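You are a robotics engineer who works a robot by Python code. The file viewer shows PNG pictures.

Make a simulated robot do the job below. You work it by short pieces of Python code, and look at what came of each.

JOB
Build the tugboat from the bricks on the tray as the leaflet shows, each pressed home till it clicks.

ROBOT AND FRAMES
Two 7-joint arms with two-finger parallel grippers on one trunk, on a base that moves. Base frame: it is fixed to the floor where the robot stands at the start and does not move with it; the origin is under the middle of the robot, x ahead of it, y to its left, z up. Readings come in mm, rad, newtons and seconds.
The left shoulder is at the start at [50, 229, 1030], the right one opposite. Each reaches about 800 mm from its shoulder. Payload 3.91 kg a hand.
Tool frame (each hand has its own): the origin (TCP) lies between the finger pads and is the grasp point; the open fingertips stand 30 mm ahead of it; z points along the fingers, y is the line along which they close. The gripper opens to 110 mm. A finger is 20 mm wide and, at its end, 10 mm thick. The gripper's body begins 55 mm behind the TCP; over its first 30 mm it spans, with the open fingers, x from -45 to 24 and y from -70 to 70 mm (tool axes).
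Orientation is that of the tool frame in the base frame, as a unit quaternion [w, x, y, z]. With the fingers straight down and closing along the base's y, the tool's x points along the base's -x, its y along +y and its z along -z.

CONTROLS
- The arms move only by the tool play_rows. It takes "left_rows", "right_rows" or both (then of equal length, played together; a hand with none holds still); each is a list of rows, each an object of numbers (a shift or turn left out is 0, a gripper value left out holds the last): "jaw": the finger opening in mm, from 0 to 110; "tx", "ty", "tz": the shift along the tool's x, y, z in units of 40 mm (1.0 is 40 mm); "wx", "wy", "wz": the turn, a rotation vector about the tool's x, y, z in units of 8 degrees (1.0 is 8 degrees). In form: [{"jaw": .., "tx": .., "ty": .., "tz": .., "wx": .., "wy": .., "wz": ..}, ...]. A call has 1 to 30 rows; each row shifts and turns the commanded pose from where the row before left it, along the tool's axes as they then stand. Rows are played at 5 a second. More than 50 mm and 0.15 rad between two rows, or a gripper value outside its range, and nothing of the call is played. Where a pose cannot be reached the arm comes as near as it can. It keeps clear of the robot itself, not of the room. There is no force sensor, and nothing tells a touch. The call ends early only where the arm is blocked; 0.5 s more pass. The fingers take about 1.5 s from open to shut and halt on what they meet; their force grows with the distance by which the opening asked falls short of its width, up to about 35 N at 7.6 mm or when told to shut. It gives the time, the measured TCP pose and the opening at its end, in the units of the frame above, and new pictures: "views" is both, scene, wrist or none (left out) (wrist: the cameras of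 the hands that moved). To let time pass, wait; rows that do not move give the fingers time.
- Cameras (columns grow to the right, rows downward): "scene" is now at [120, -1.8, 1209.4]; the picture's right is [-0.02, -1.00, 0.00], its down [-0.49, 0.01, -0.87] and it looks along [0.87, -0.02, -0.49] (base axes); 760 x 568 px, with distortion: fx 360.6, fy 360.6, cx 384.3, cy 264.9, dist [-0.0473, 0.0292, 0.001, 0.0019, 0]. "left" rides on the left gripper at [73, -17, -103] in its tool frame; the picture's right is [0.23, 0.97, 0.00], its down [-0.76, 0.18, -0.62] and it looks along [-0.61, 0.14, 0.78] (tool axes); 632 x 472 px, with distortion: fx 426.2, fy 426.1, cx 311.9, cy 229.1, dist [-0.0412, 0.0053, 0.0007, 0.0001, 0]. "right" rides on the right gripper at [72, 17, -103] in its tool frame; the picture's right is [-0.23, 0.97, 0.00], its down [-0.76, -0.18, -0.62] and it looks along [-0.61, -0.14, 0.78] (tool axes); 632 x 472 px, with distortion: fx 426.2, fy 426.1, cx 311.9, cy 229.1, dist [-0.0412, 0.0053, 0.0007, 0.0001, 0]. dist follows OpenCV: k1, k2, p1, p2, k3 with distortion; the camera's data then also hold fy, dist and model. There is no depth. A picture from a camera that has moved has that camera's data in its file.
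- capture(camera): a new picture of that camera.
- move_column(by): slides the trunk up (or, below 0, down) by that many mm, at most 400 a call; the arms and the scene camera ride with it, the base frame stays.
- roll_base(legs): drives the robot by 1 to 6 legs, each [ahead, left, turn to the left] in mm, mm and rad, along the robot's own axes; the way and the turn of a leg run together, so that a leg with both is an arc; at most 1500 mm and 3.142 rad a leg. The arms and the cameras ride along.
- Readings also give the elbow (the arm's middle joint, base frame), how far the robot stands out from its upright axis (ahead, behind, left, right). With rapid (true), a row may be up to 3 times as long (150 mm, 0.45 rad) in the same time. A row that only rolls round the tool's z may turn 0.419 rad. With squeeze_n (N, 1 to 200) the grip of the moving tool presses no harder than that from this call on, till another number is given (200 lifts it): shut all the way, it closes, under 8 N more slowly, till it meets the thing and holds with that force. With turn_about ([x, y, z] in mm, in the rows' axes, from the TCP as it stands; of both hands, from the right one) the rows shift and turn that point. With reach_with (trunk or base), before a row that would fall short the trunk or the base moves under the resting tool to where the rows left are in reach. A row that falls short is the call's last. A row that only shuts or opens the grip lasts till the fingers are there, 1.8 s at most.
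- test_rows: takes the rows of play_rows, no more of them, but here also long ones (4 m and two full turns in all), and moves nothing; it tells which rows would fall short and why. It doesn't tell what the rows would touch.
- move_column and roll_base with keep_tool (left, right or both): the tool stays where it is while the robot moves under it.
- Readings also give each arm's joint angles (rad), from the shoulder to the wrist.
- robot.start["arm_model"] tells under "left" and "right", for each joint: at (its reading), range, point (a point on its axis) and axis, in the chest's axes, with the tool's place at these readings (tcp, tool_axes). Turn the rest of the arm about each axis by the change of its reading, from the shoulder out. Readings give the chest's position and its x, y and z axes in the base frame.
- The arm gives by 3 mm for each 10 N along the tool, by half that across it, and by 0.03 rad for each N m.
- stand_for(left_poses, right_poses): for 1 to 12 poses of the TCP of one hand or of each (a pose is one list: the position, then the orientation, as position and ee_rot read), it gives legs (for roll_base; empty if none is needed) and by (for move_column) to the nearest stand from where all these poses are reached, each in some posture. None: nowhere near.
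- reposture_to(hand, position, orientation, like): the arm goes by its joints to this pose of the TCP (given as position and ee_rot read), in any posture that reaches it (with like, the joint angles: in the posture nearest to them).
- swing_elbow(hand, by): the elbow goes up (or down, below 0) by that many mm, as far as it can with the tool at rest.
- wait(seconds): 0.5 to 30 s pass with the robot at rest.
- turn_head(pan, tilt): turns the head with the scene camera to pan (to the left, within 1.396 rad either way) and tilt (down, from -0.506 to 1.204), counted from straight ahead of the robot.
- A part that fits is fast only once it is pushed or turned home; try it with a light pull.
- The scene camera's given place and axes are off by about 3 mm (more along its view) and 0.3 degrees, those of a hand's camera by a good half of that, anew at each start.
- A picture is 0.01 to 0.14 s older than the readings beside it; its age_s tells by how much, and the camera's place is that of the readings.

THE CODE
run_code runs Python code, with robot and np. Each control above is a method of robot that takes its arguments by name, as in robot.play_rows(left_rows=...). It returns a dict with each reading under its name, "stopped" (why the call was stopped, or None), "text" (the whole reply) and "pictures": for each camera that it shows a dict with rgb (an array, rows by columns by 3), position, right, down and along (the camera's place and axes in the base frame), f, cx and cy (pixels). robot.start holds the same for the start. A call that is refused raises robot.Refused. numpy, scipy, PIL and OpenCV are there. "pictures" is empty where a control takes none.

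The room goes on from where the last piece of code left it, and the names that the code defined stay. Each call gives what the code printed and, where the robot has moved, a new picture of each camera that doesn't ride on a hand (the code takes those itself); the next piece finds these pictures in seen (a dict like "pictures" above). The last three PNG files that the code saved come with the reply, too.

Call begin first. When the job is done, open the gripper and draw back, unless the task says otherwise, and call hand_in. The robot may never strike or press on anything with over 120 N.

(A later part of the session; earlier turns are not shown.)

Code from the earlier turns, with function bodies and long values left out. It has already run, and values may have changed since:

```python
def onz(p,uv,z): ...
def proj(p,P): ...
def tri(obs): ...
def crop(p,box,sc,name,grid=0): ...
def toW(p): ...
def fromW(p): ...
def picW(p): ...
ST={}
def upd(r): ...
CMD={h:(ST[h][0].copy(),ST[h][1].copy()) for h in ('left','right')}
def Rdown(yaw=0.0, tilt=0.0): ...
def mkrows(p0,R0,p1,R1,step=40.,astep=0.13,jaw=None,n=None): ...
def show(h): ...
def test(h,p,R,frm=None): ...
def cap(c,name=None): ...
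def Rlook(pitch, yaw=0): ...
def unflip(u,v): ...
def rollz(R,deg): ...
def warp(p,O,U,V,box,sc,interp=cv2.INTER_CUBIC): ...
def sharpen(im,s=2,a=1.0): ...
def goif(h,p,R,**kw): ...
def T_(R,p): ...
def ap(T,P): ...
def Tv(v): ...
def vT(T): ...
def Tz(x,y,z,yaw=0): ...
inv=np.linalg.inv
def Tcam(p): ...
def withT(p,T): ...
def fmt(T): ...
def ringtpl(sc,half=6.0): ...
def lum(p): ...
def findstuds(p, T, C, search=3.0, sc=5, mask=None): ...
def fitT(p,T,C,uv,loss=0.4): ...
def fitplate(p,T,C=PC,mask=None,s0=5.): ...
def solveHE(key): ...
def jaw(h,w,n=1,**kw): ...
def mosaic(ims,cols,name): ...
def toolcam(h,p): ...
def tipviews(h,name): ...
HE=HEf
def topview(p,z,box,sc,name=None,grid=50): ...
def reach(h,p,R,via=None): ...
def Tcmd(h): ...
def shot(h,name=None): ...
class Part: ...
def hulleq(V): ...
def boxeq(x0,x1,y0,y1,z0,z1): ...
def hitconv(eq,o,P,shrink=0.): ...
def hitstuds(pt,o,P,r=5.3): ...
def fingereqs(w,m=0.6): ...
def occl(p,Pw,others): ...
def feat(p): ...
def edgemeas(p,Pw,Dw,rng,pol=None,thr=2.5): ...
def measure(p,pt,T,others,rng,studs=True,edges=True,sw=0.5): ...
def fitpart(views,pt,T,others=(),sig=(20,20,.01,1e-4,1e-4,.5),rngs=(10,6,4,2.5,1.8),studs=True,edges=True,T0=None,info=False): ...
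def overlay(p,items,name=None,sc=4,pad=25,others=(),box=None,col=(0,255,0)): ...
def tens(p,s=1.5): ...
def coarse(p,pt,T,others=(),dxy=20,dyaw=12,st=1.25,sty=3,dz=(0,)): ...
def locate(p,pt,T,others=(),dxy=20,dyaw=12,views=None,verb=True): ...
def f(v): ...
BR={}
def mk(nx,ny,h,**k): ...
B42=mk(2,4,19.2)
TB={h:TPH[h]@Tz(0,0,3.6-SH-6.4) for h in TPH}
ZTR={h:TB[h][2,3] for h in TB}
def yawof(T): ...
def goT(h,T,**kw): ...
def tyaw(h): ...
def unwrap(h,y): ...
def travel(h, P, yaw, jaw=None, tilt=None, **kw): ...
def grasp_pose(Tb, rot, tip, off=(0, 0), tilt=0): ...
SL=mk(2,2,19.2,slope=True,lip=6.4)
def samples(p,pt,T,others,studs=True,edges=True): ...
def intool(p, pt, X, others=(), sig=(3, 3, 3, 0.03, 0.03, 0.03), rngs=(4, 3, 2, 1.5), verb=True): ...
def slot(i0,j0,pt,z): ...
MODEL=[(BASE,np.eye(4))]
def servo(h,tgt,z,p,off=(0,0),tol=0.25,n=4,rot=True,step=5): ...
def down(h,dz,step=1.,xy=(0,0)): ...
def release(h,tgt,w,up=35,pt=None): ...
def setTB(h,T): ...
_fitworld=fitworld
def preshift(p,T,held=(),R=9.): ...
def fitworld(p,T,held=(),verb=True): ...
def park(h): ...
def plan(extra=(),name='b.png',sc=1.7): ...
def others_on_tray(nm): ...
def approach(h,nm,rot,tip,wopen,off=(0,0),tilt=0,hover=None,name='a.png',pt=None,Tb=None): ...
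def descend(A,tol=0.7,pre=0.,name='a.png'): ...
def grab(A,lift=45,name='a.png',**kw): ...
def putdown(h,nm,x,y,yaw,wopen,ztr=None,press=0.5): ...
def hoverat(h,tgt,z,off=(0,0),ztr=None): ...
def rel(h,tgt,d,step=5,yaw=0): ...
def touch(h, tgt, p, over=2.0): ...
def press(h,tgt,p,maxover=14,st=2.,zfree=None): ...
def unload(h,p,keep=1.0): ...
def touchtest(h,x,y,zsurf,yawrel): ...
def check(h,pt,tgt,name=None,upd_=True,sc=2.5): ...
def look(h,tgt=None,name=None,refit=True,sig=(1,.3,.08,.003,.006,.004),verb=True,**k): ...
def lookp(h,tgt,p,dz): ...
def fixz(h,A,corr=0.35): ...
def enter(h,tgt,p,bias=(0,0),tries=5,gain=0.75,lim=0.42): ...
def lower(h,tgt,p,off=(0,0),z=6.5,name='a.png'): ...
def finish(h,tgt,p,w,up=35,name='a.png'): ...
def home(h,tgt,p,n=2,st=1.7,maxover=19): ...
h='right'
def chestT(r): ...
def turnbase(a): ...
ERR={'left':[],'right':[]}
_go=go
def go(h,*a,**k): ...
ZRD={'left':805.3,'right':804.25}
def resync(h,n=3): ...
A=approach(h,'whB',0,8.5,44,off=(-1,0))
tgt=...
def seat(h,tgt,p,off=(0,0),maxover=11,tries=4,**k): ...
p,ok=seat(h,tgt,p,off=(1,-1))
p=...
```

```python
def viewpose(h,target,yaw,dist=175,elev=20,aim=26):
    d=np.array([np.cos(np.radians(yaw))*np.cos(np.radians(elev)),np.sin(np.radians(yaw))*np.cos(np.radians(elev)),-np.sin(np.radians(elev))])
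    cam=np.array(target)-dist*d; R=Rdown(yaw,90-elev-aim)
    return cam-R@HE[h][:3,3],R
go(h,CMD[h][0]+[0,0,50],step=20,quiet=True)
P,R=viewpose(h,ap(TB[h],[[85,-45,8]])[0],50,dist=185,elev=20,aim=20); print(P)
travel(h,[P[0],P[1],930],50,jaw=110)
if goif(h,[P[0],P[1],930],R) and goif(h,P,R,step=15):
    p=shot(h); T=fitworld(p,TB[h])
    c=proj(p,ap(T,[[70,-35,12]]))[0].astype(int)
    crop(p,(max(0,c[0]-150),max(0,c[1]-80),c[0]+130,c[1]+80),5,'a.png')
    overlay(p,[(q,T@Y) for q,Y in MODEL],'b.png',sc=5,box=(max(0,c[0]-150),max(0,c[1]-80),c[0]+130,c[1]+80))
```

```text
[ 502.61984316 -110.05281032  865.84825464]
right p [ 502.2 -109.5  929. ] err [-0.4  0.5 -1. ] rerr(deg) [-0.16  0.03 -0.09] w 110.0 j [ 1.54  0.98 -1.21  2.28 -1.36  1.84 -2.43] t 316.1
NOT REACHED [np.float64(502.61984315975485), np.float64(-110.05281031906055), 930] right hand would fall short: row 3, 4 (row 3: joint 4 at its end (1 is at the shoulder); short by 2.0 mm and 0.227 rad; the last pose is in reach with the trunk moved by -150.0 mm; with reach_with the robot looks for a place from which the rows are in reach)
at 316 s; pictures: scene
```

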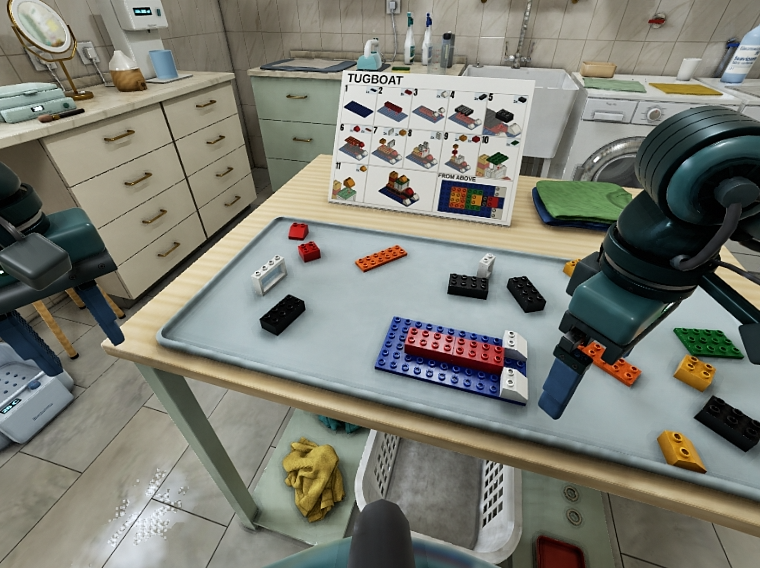

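```python
P,R=viewpose(h,ap(TB[h],[[92,0,8]])[0],82,dist=185,elev=21,aim=20); print(P, P+R@HE[h][:3,3])
go(h,[P[0],P[1],930],quiet=True)
if goif(h,[P[0],P[1],930],R) and goif(h,P,R,step=15):
    p=shot(h); T=fitworld(p,TB[h])
    c=proj(p,ap(T,[[92,0,12]]))[0].astype(int); box=(max(0,c[0]-140),max(0,c[1]-70),c[0]+140,c[1]+80)
    crop(p,box,5,'a.png')
    overlay(p,[(q,T@Y) for q,Y in MODEL],'b.png',sc=5,box=box)
```

```text
[ 575.96590989 -120.01369917  866.69798413] [ 542.60230263 -241.04742835  878.54807067]
NOT REACHED [np.float64(575.9659098885205), np.float64(-120.01369916543581), 930] right hand would fall short: row 3, 4, 5 (row 3: joint 7 at its end (1 is at the shoulder); short by 0.0 mm and 0.175 rad; another posture of the arm reaches the last pose; with reach_with the robot looks for a place from which the rows are in reach)
at 317 s; pictures: scene
```

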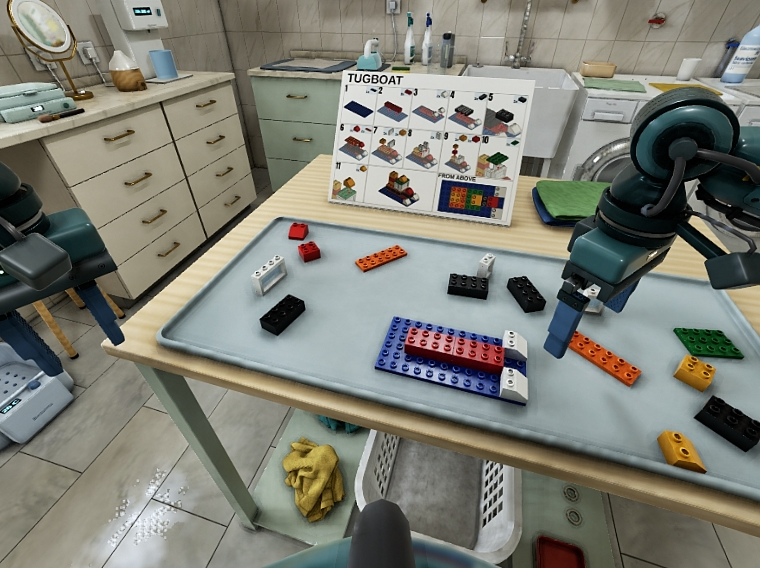

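```python
def tryview(h,target,yaws,zup=930,**k):
    for yaw in yaws:
        P,R=viewpose(h,target,yaw,**k)
        t=reach(h,P,R,via=[([P[0],P[1],max(zup,P[2])],Rdown(yaw)),([P[0],P[1],max(zup,P[2])],R)])
        print(yaw,P.round(0),(P+R@HE[h][:3,3]).round(0),t[:100])
        if 'every row' in t: return P,R,yaw
    return None
v=tryview(h,ap(TB[h],[[92,10,8]])[0],[72,66,60,52,45],dist=185,elev=22,aim=22)
if v:
    P,R,yaw=v
    go(h,[P[0],P[1],930],Rdown(yaw),quiet=True); go(h,None,R,quiet=True); go(h,P,R,step=15)
    p=shot(h); T=fitworld(p,TB[h])
    c=proj(p,ap(T,[[92,0,12]]))[0].astype(int); box=(max(0,c[0]-140),max(0,c[1]-70),c[0]+140,c[1]+80)
    crop(p,box,5,'a.png')
    overlay(p,[(q,T@Y) for q,Y in MODEL],'b.png',sc=5,box=box)
```

```text
72 [ 577. -121.  863.] [ 524. -233.  882.] right hand would fall short: row 2, 3, 4, 5 (row 2: joint 6, 7 at its end (1 is at the shoulder); sh
66 [ 572. -121.  863.] [ 507. -227.  882.] right hand would fall short: row 3, 4, 5 (row 3: joint 7 at its end (1 is at the shoulder); short by
60 [ 567. -120.  863.] [ 491. -219.  882.] every row is in reach
right p [ 566.7 -120.2  862.1] err [-0.1 -0.4 -1.1] rerr(deg) [-0.36  0.23 -0.15] w 110.0 j [ 1.74  1.53 -1.93  2.38 -1.81  0.64 -3.  ] t 322.4
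world xyz [568.41, 19.83, 805.43] rpy [-0.1, 0.98, -90.77] studs 0 rms 0.00 edges 781 inl 0.67
at 322 s; pictures: scene, a.png, b.png
```

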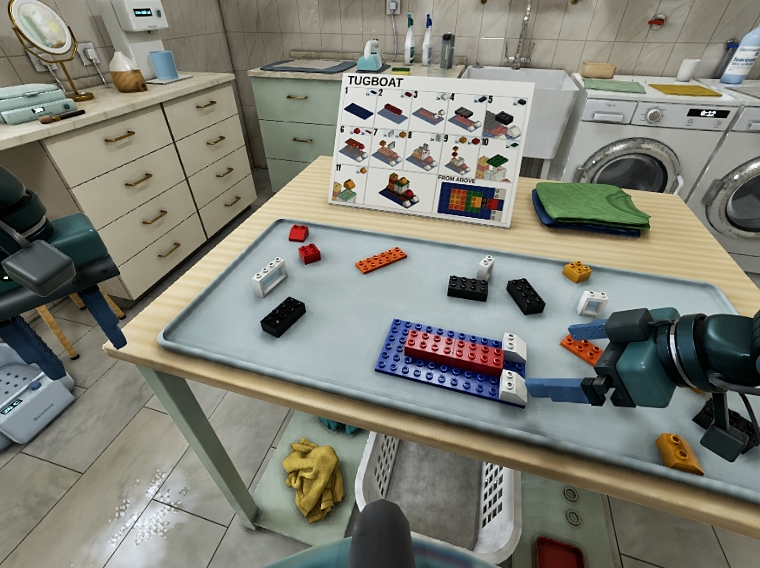

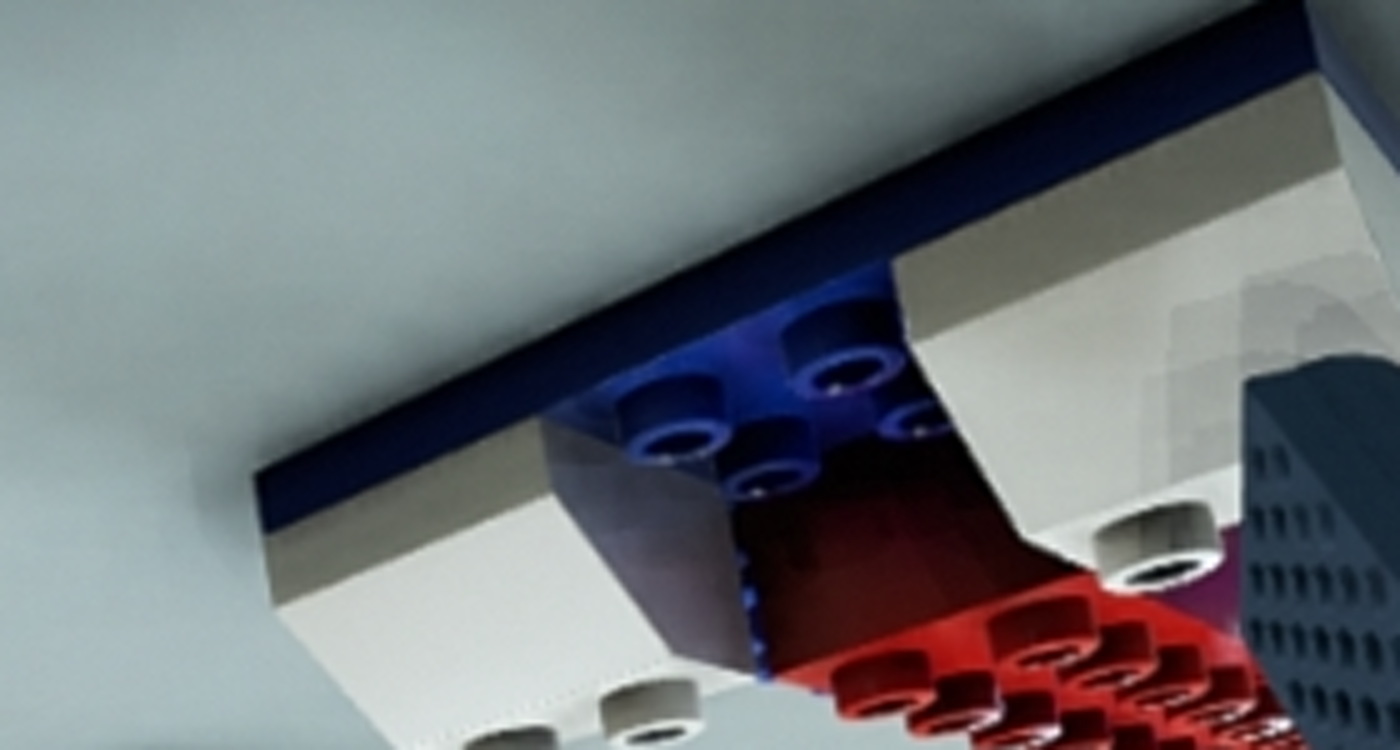

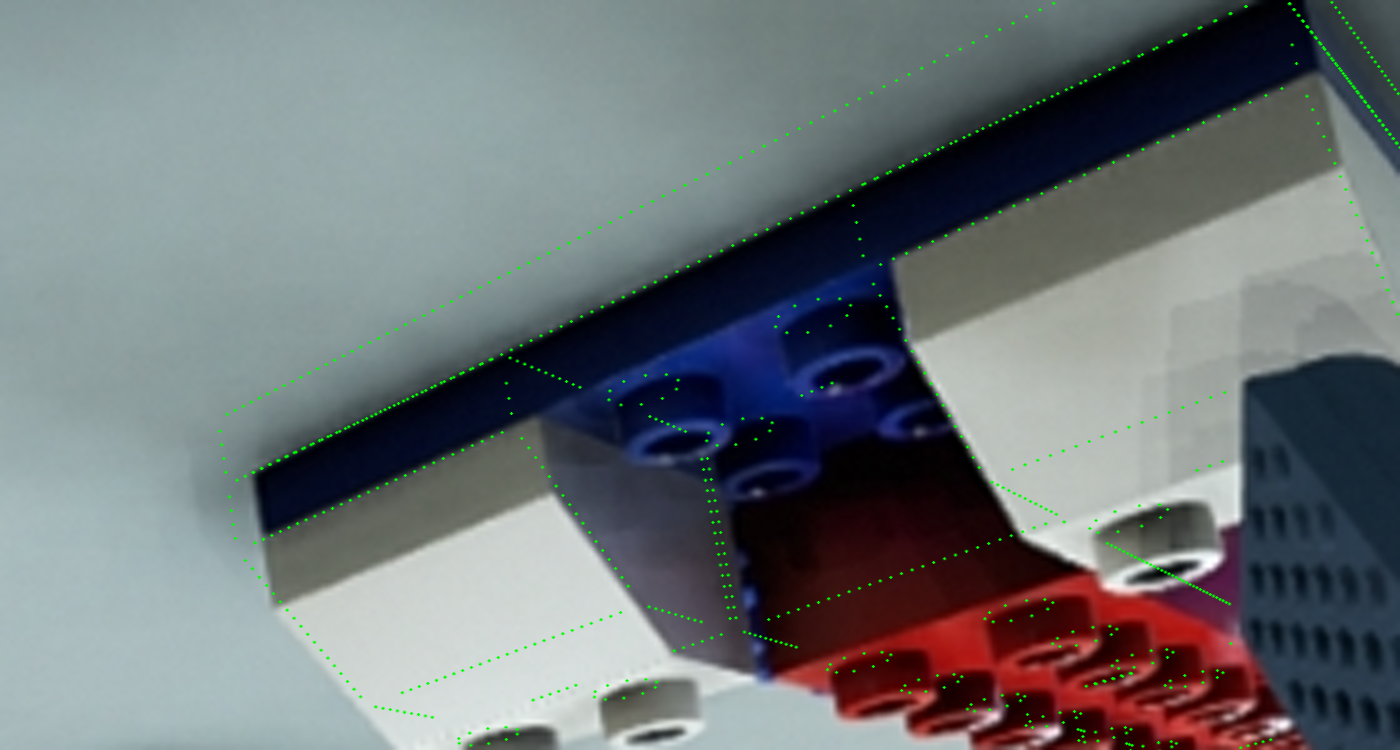

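```python
PLOW=p
def zoom2px(uv,box,sc): return (np.array(uv,float)+.5)/sc-.5+np.array(box[:2])
C=np.array([[95.8,-47.8,0],[95.8,-47.8,6.4],[95.8,47.8,6.4],[88,-8,10.8],[88,8,10.8],[72,-8,10.8],[56,-8,30],[56,8,30]])
uv=zoom2px([(253,472),(267,535),(1320,70),(677,442),(850,368),(772,478),(887,695),(1048,650)],box,5)
for sgn in (1,-1):
    T,res=fitT(p,TB[h],C*[1,sgn,1],uv); print(sgn,fmt(T),res.std())
    if res.std()<1: Tg=T
T=_fitworld(p,Tg,first=1.5)
for q,Y in MODEL[1:]:
    Tn,inf=fitpart([p],q,T@Y,[(a,T@b) for a,b in MODEL if b is not Y],sig=(.03,.03,4,.002,.002,.002),rngs=(3,2,1.5),edges=False,info=True); print(fmt(inv(T@Y)@Tn),inf['n'])
overlay(p,[(q,T@Y) for q,Y in MODEL],'b.png',sc=5,box=box);
go(h,[P[0],P[1],930],step=15,quiet=True); go(h,None,Rdown(yaw))
```

```text
1 xyz [525.35, -95.57, 860.49] rpy [-22.2, 43.03, 42.7] 6.881281360596963
-1 xyz [568.9, 23.68, 806.55] rpy [0.09, -0.92, -91.28] 0.4610001651429104
world xyz [569.19, 22.88, 807.9] rpy [0.2, -0.44, -91.5] studs 1 rms 0.46 edges 1119 inl 0.73
xyz [0.0, -0.0, 0.37] rpy [0.01, 0.05, -0.0] 137
xyz [-0.0, -0.0, 0.43] rpy [0.0, -0.02, -0.0] 62
xyz [0.0, 0.0, -0.16] rpy [-0.01, -0.0, -0.0] 40
xyz [-0.0, -0.0, -0.19] rpy [0.0, -0.0, 0.0] 20
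right p [ 566.  -121.   893.7] err [ -0.8  -1.3 -36.3] rerr(deg) [-0.03  0.41 -0.26] w 110.0 j [ 1.93  1.   -1.87  2.1  -1.39  1.48 -2.86] t 325.7
at 326 s; pictures: scene, b.png
```

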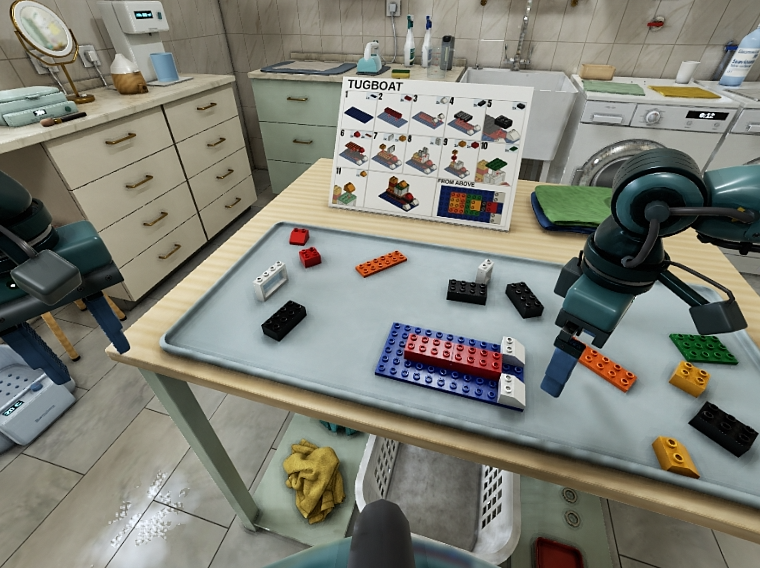

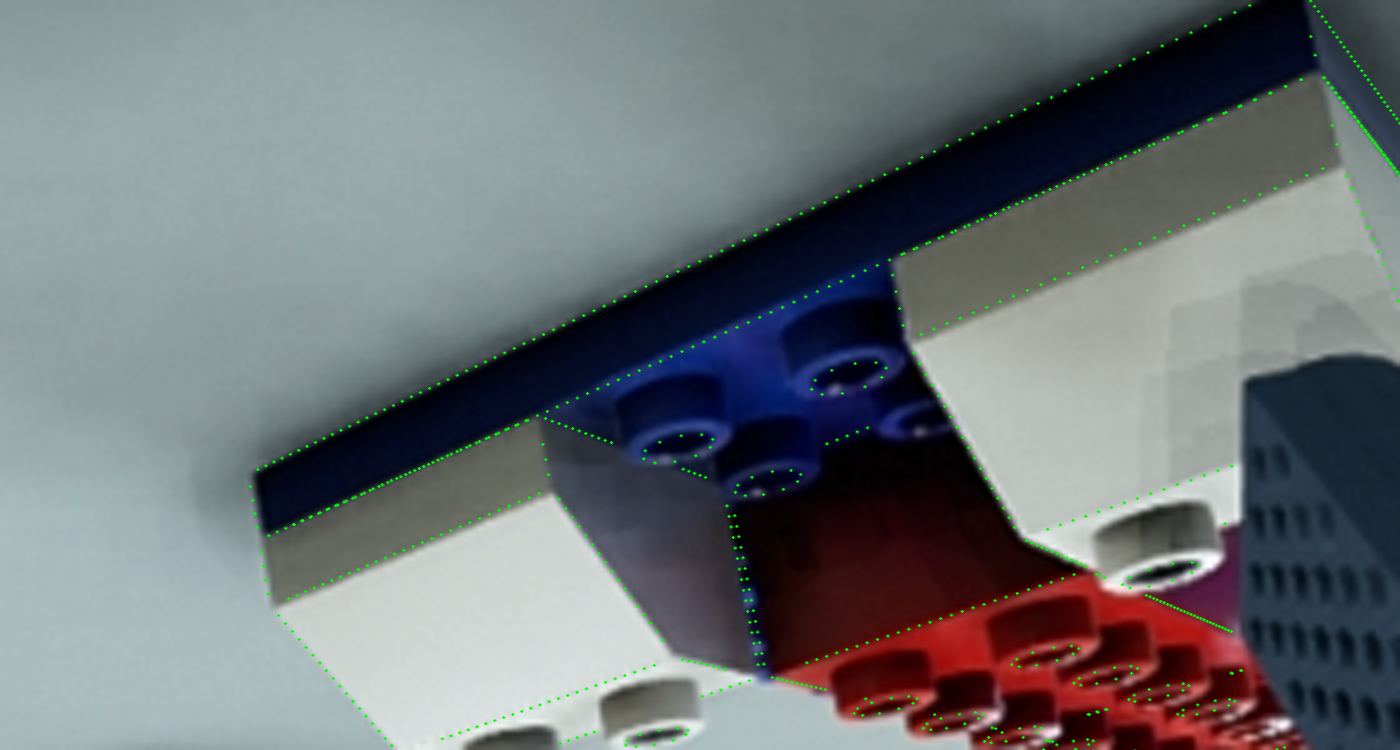

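```python
print(ST['r']['text']); print([k for k in ST['r']])
print(np.round(ERR['right'][-6:],1))
```

```text
t: 325.7
left_position: [725.0, 528.0, 957.5]
left_ee_rot: [0.0, -0.371, 0.929, -0.001]
left_width: 40.2
left_joint angles: [1.562, 1.258, -1.185, 2.225, -1.335, 1.868, -1.356]
left_elbow: [558.6, 761.0, 1058.6]
right_position: [765.4, 9.0, 893.7]
right_ee_rot: [-0.003, -0.368, 0.93, 0.002]
right_width: 110.0
right_joint angles: [1.934, 1.002, -1.873, 2.096, -1.393, 1.484, -2.859]
right_elbow: [596.5, -237.7, 1107.8]
right joints allow a turn about the tool's z of: [5.934, -0.175]
trunk travel left (down, up): [-268.0, 235.0]
robot x, y, heading: [389.8, 249.1, -0.022]
stands out: [443.0, 295.0, 584.0, 546.0]
chest position: [384.5, 247.9, 1048.6]
chest axes: [[0.9997, -0.0233, 0.0002], [0.0233, 0.9997, 0.0002], [-0.0002, -0.0002, 1.0]]
head pan, tilt: [0.0, 0.651]
['stopped', 'text', 't', 'left_position', 'left_ee_rot', 'left_width', 'left_joint angles', 'left_elbow', 'right_position', 'right_ee_rot', 'right_width', 'right_joint angles', 'right_elbow', "right joints allow a turn about the tool's z of", 'trunk travel left (down, up)', 'robot x, y, heading', 'stands out', 'chest position', 'chest axes', 'head pan, tilt', 'pictures']
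[[  0.2  -0.6  -3.9]
 [  1.7  -0.6  -3.1]
 [ -0.5   1.7  -2.3]
 [ -0.1  -0.4  -1.1]
 [  0.    0.2 -35.6]
 [ -0.8  -1.3 -36.3]]
at 326 s; pictures: none, as the robot has not moved
```

```python
KNOWN=('t:','left_','right_','left joints','right joints','trunk travel','robot x','stands out','chest ','head pan')
def go(h,p=None,R=None,jaw=None,step=40.,astep=0.13,quiet=False,**kw):
    p0,R0=CMD[h]
    p=p0.copy() if p is None else np.array(p,float); R=R0.copy() if R is None else R
    rows=mkrows(p0,R0,p,R,step,astep,jaw)
    for i in range(0,len(rows),30):
        r=upd(robot.play_rows(**{h+'_rows':rows[i:i+30]},**kw))
        odd=[l for l in r['text'].split('\n') if l and not l.startswith(KNOWN)]
        if r['stopped'] or odd:
            print('STOPPED',r['stopped'],odd); CMD[h]=(ST[h][0].copy(),ST[h][1].copy()); show(h); raise RuntimeError('move ended early')
    CMD[h]=(p.copy(),R.copy()); e=ST[h][0]-p; ERR[h].append(e)
    if np.hypot(e[0],e[1])>7 or e[2]<-7 or e[2]>26:
        show(h); CMD[h]=(ST[h][0].copy(),ST[h][1].copy()); raise RuntimeError('pose far from the command')
    if not quiet: show(h)
    return True
def reset(h,yaw=None):
    CMD[h]=(ST[h][0].copy(),ST[h][1].copy()); ERR[h].clear(); ZTR[h]=ZRD[h]; TB[h][2,3]=ZRD[h]
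reset(h); go(h,[540,-150,960],Rdown(10))
r=upd(robot.move_column(by=-17)); print(r['chest position'])
for k in CMD: reset(k); go(k,CMD[k][0]+[0,0,10],Rdown(tyaw(k)))
Tq=BR['blkC'][1]@Tz(0,0,0,90); BR['blkC']=(B42,Tq); BR['blkB']=(B42,BR['blkB'][1]@Tz(0,0,0,90)); BR['blkA']=(B42,BR['blkA'][1]@Tz(0,0,0,90))
def fingerfoot(G,w,t=11):
    return [ap(G,[[x,s*y,30] for x,y in ((-10,w/2),(10,w/2),(10,w/2+t),(-10,w/2+t))]) for s in (-1,1)]
ex=[]
for nm in ('blkA','blkB','blkC'): print(nm,fmt(BR[nm][1])); ex+=fingerfoot(grasp_pose(BR[nm][1],0,8),76,19)
plan(ex)
```

```text
right p [ 540.7 -148.7  959.8] err [ 0.7  1.3 -0.2] rerr(deg) [-0.06 -0.25 -0.32] w 110.0 j [ 2.14  1.1  -1.82  2.16 -1.22  1.65 -2.  ] t 327.5
[385.4, 247.7, 1026.0]
left p [381.  365.1 948.5] err [ 1.6  1.3 -1.1] rerr(deg) [-0.09 -0.07  0.  ] w 40.2 j [ 1.58  1.24 -1.16  2.2  -1.31  1.91 -1.35] t 329.7
right p [ 539.7 -148.5  953.2] err [-0.1  0.4 -0.4] rerr(deg) [-0.11 -0.03 -0.  ] w 110.0 j [ 2.15  1.1  -1.81  2.15 -1.2   1.66 -2.01] t 330.3
blkA xyz [577.21, 277.47, 803.96] rpy [-0.0, -0.0, 75.35]
blkB xyz [714.98, 12.92, 806.3] rpy [0.0, 0.0, -178.11]
blkC xyz [720.67, -78.85, 806.3] rpy [0.0, 0.0, 116.43]
at 330 s; pictures: scene, b.png
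```

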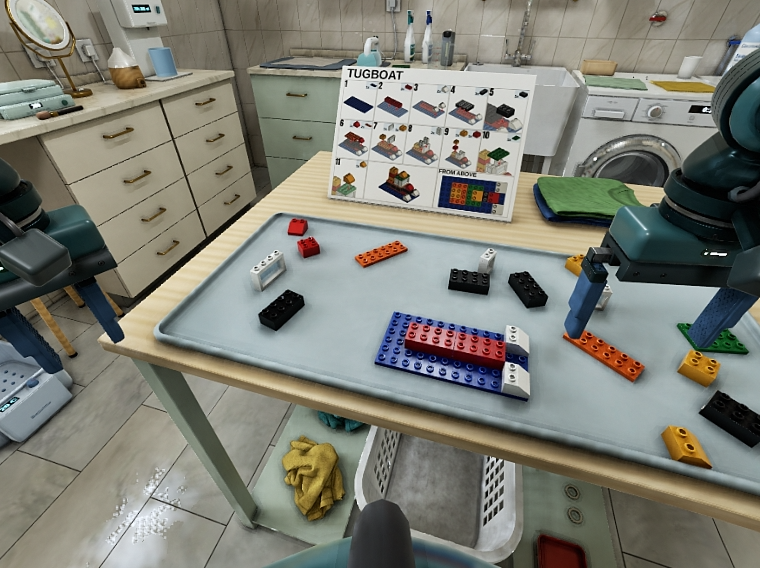

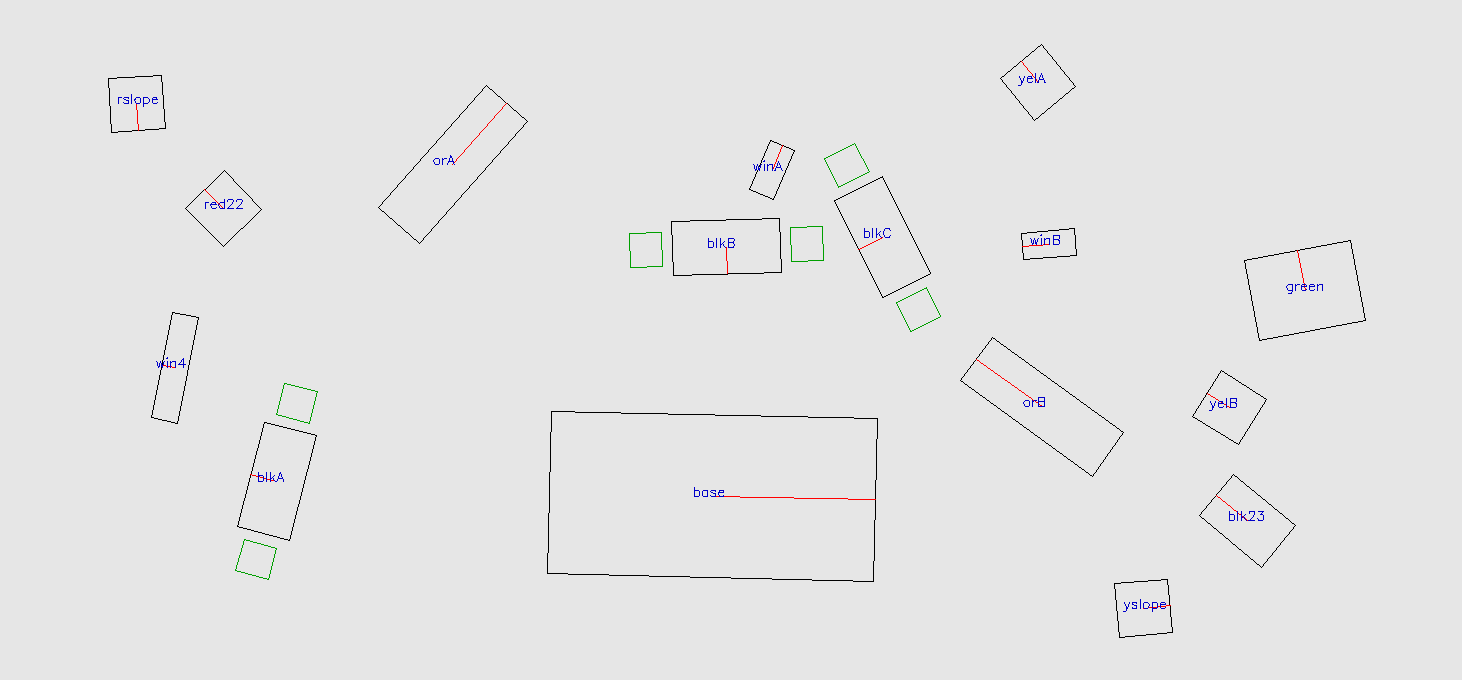

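```python
def park(h):
    s=1 if h=='left' else -1; C=chestT(ST['r']); P=ap(C,[[340,s*290,0]])[0]
    if CMD[h][0][2]<945: go(h,[CMD[h][0][0],CMD[h][0][1],955],step=25,quiet=True)
    return travel(h,[P[0],P[1],max(960,CMD[h][0][2])],s*45+yawof(C))
park('right')
h='left'
A=approach(h,'blkA',0,5,76)
if A and descend(A):
    grab(A,name='b.png'); fixz(h,A,0.2)
    tgt=slot(6,1,B42,25.6)@Tz(0,0,0,180)
    p=hoverat(h,tgt,15)
```

```text
right p [ 537.6 -191.4  959.6] err [-0.3 -0.4 -0.4] rerr(deg) [ 0.    0.   -0.18] w 110.0 j [ 2.19  1.24 -1.82  2.17 -1.21  1.74 -1.42] t 332.0
left p [579.5 279.9 894.6] err [ 2.3  2.4 -0.4] rerr(deg) [ 0.16  0.16 -0.13] w 76.7 j [ 1.55  0.58 -1.37  1.55 -1.59  1.77 -1.13] t 333.6
high  xyz [573.88, 274.04, 805.3] rpy [-0.0, -0.0, 75.31] 415 0.67
hover xyz [574.45, 275.77, 804.32] rpy [-0.0, -0.0, 75.31] 408 0.95
grasp err xyz [-0.05, 0.4, -0.4] rpy [0.0, -0.0, 0.06] 385 0.86
width 62.5
in hand xyz [0.33, 0.15, -35.43] rpy [0.11, -0.3, -0.06] n 348 inl 0.88
width 62.5
held xyz [0.2, 0.12, -35.2] rpy [0.11, -0.3, -0.06]
left p [570.1   7.4 897.6] err [ 1.9  2.3 -0.9] rerr(deg) [0.14 0.18 0.02] w 62.5 j [ 1.6  -0.09 -1.4   1.32 -1.58  1.74 -0.45] t 342.0
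brick vs slot xyz [2.31, -1.66, 31.73] rpy [0.43, -0.59, 0.34]
world xyz [566.95, 18.37, 805.48] rpy [0.32, -0.06, -91.59] studs 8 rms 0.14 edges 468 inl 0.91
in hand xyz [0.18, 0.15, -35.25] rpy [0.12, -0.25, -0.06] n 302 inl 0.91
brick vs slot xyz [0.32, -0.32, 14.75] rpy [0.44, -0.31, 0.25]
at 343 s; pictures: scene, b.png, a.png
```

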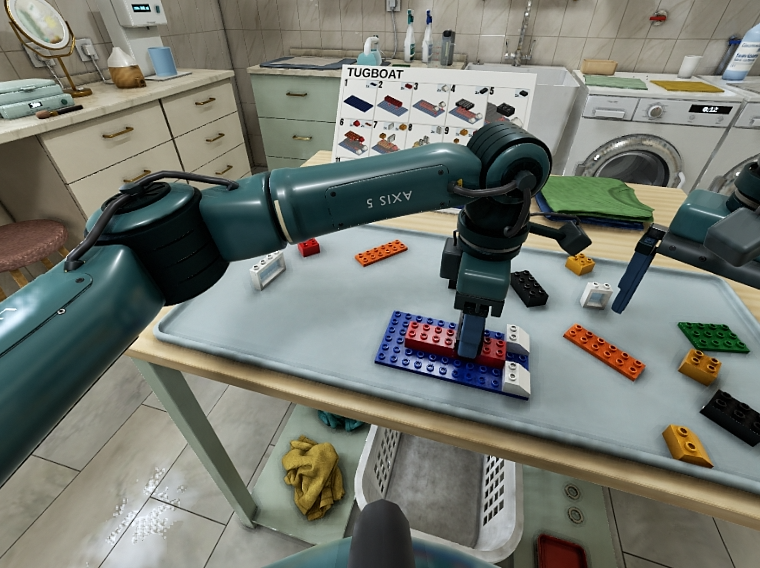

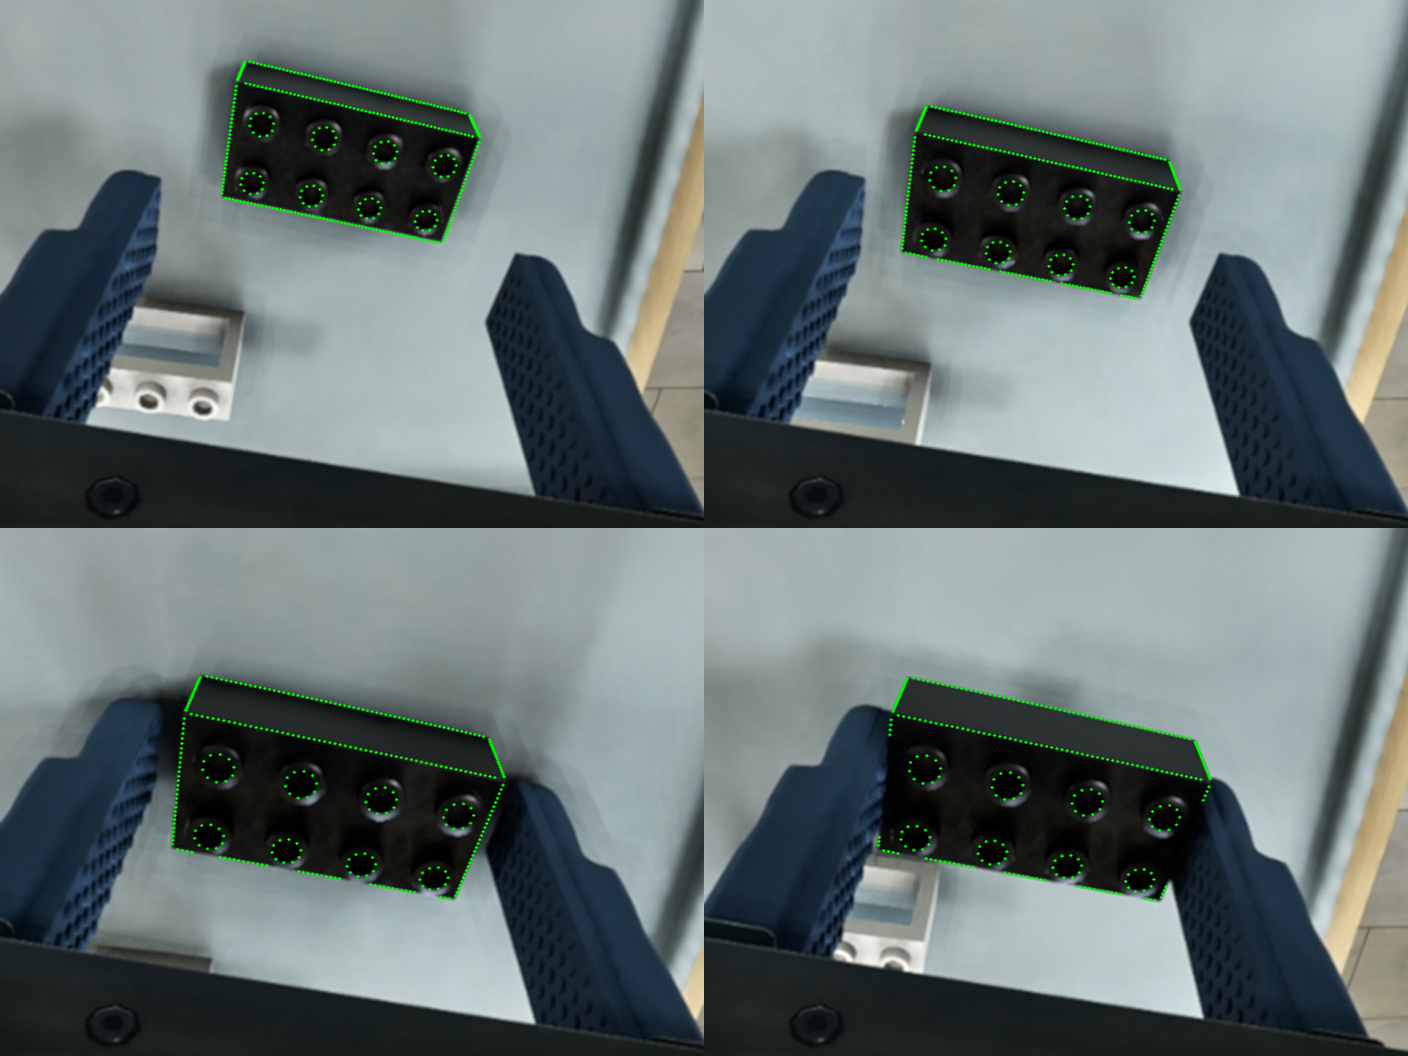

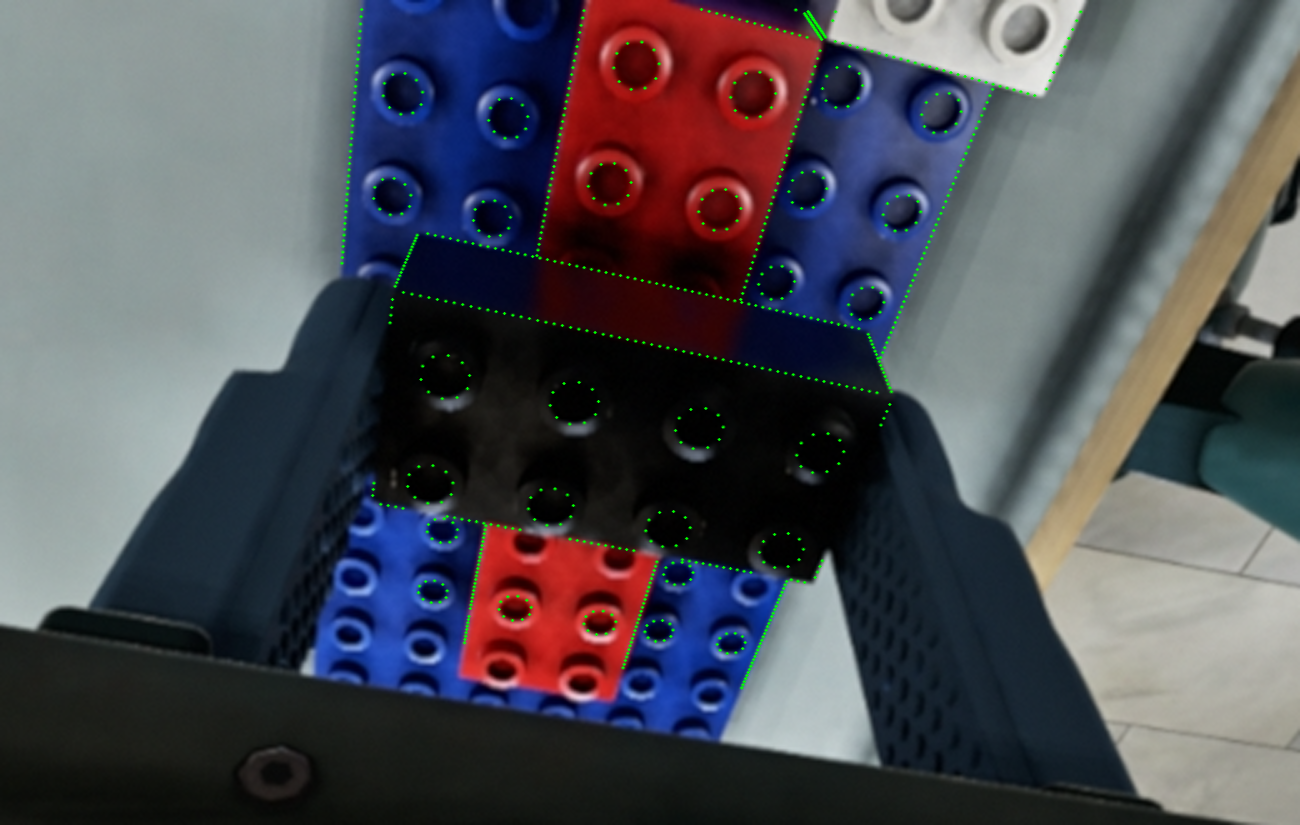

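```python
p,ok=seat(h,tgt,p)
if ok: p=finish(h,tgt,p,74)
```

```text
world xyz [567.52, 19.74, 804.98] rpy [0.39, 0.0, -91.83] studs 8 rms 0.14 edges 499 inl 0.86
in hand xyz [0.17, 0.16, -35.29] rpy [0.14, -0.2, -0.08] n 309 inl 0.93
brick vs slot xyz [-1.35, 0.47, 6.99] rpy [0.53, -0.2, 0.22]
brick vs slot xyz [-0.07, -0.17, 5.9] rpy [0.52, -0.25, 0.24]
 touch: brick vs slot xyz [0.39, 0.1, 2.84] rpy [0.41, -0.06, 0.14]
entered
brick vs slot xyz [0.44, 0.1, 2.58] rpy [0.53, -0.06, 0.12]
     overtravel 2.5 X xyz [0.2, 0.18, -35.44] rpy [0.15, -0.13, -0.04]
brick vs slot xyz [0.43, 0.12, 2.33] rpy [0.41, -0.1, 0.15]
     overtravel 4.3 X xyz [0.2, 0.18, -35.45] rpy [0.15, -0.12, -0.04]
brick vs slot xyz [0.43, 0.12, 0.12] rpy [0.2, -0.18, 0.18]
     overtravel 4.1 X xyz [0.2, 0.17, -35.41] rpy [0.15, -0.15, -0.05]
down True
brick vs slot xyz [0.43, 0.1, -0.54] rpy [0.27, -0.17, 0.13]
     overtravel 5.0 X xyz [0.19, 0.18, -35.37] rpy [0.16, -0.2, -0.06]
brick vs slot xyz [0.45, 0.04, -0.68] rpy [0.14, -0.17, 0.12]
     overtravel 6.6 X xyz [0.2, 0.16, -35.39] rpy [0.15, -0.18, -0.06]
brick vs slot xyz [0.46, 0.05, -0.73] rpy [0.11, -0.11, 0.1]
     overtravel 8.3 X xyz [0.2, 0.17, -35.41] rpy [0.15, -0.16, -0.08]
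world xyz [566.93, 19.7, 804.92] rpy [0.03, -0.02, -91.66] studs 17 rms 0.14 edges 679 inl 0.85
placed vs slot xyz [0.01, -0.01, -0.53] rpy [-0.03, 0.48, 0.02] n 349 inl 0.88
at 352 s; pictures: scene, b.png, a.png
```

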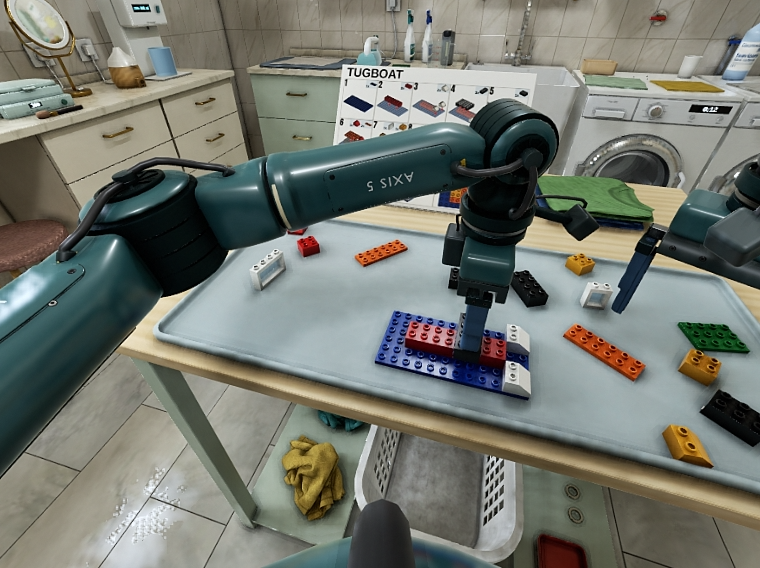

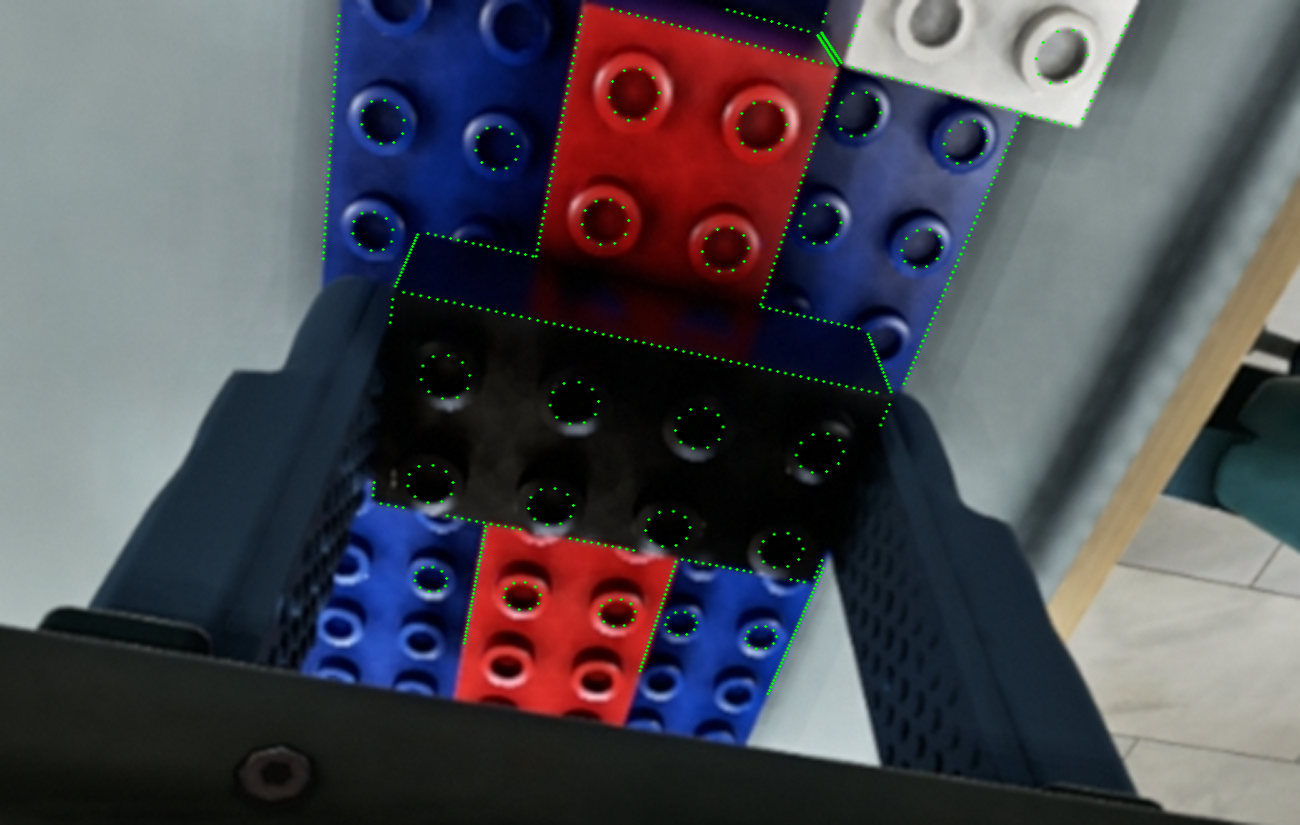

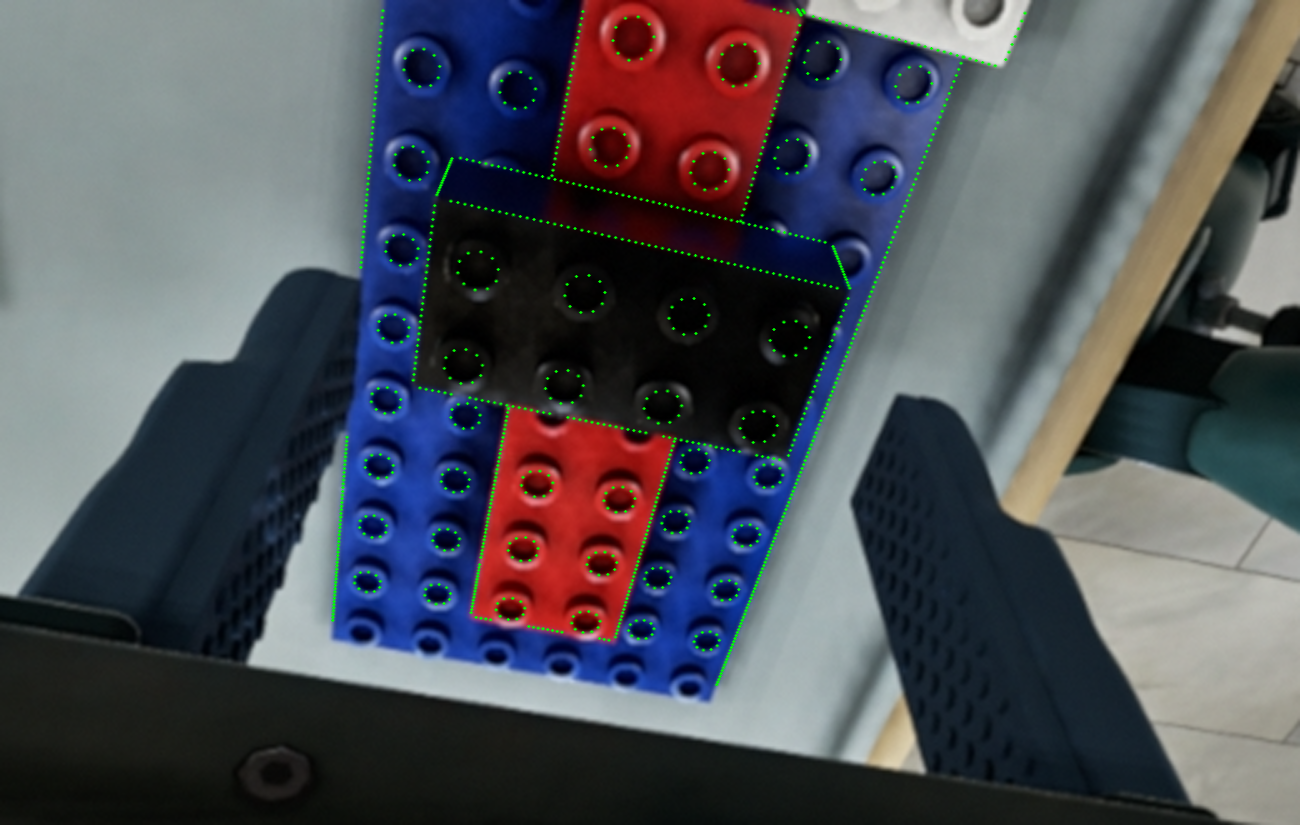

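```python
park('left')
h='right'
A=approach(h,'blkC',180,5,76)
if A and descend(A):
    grab(A,lift=55,name='b.png'); fixz(h,A,0.7)
    tgt=slot(4,1,B42,25.6)@Tz(0,0,0,180)
    p=hoverat(h,tgt,27,off=(2.5,0))
```

```text
left p [385.1 370.7 962.3] err [0.5 2.8 2.3] rerr(deg) [-0.27 -0.21  0.13] w 73.8 j [ 1.78  1.25 -1.34  2.16 -1.26  1.88 -1.38] t 356.2
right p [721.3 -75.8 895.9] err [0.6 3.1 0.9] rerr(deg) [-0.09 -0.21  0.35] w 76.0 j [ 1.9   0.63 -1.91  1.36 -1.29  1.5  -1.1 ] t 357.8
high  xyz [720.73, -81.61, 804.25] rpy [0.0, -0.0, 116.25] 424 0.96
hover xyz [720.81, -80.04, 802.99] rpy [0.0, -0.0, 116.63] 424 0.96
grasp err xyz [-0.18, 0.1, -0.03] rpy [0.0, 0.0, -0.21] 410 0.90
width 62.8
in hand xyz [-0.14, -0.17, -35.96] rpy [0.15, 0.23, 179.92] n 364 inl 0.87
width 62.8
held xyz [-1.1, 0.05, -34.33] rpy [0.15, 0.23, 179.92]
right p [566.9  36.7 902. ] err [-0.8 -1.1 -0.8] rerr(deg) [ 0.2  -0.3   0.13] w 62.8 j [ 2.01  0.47 -1.88  1.8  -1.22  1.39 -0.04] t 365.7
brick vs slot xyz [1.64, 2.52, 38.21] rpy [-0.03, -0.15, -0.1]
world xyz [568.02, 20.09, 805.44] rpy [-0.05, -0.4, -91.62] studs 10 rms 0.12 edges 649 inl 0.96
in hand xyz [-0.79, 0.21, -34.4] rpy [0.11, 0.21, 179.98] n 326 inl 0.57
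brick vs slot xyz [2.22, -1.94, 25.87] rpy [0.06, -0.19, 0.05]
at 367 s; pictures: scene, b.png, a.png
```

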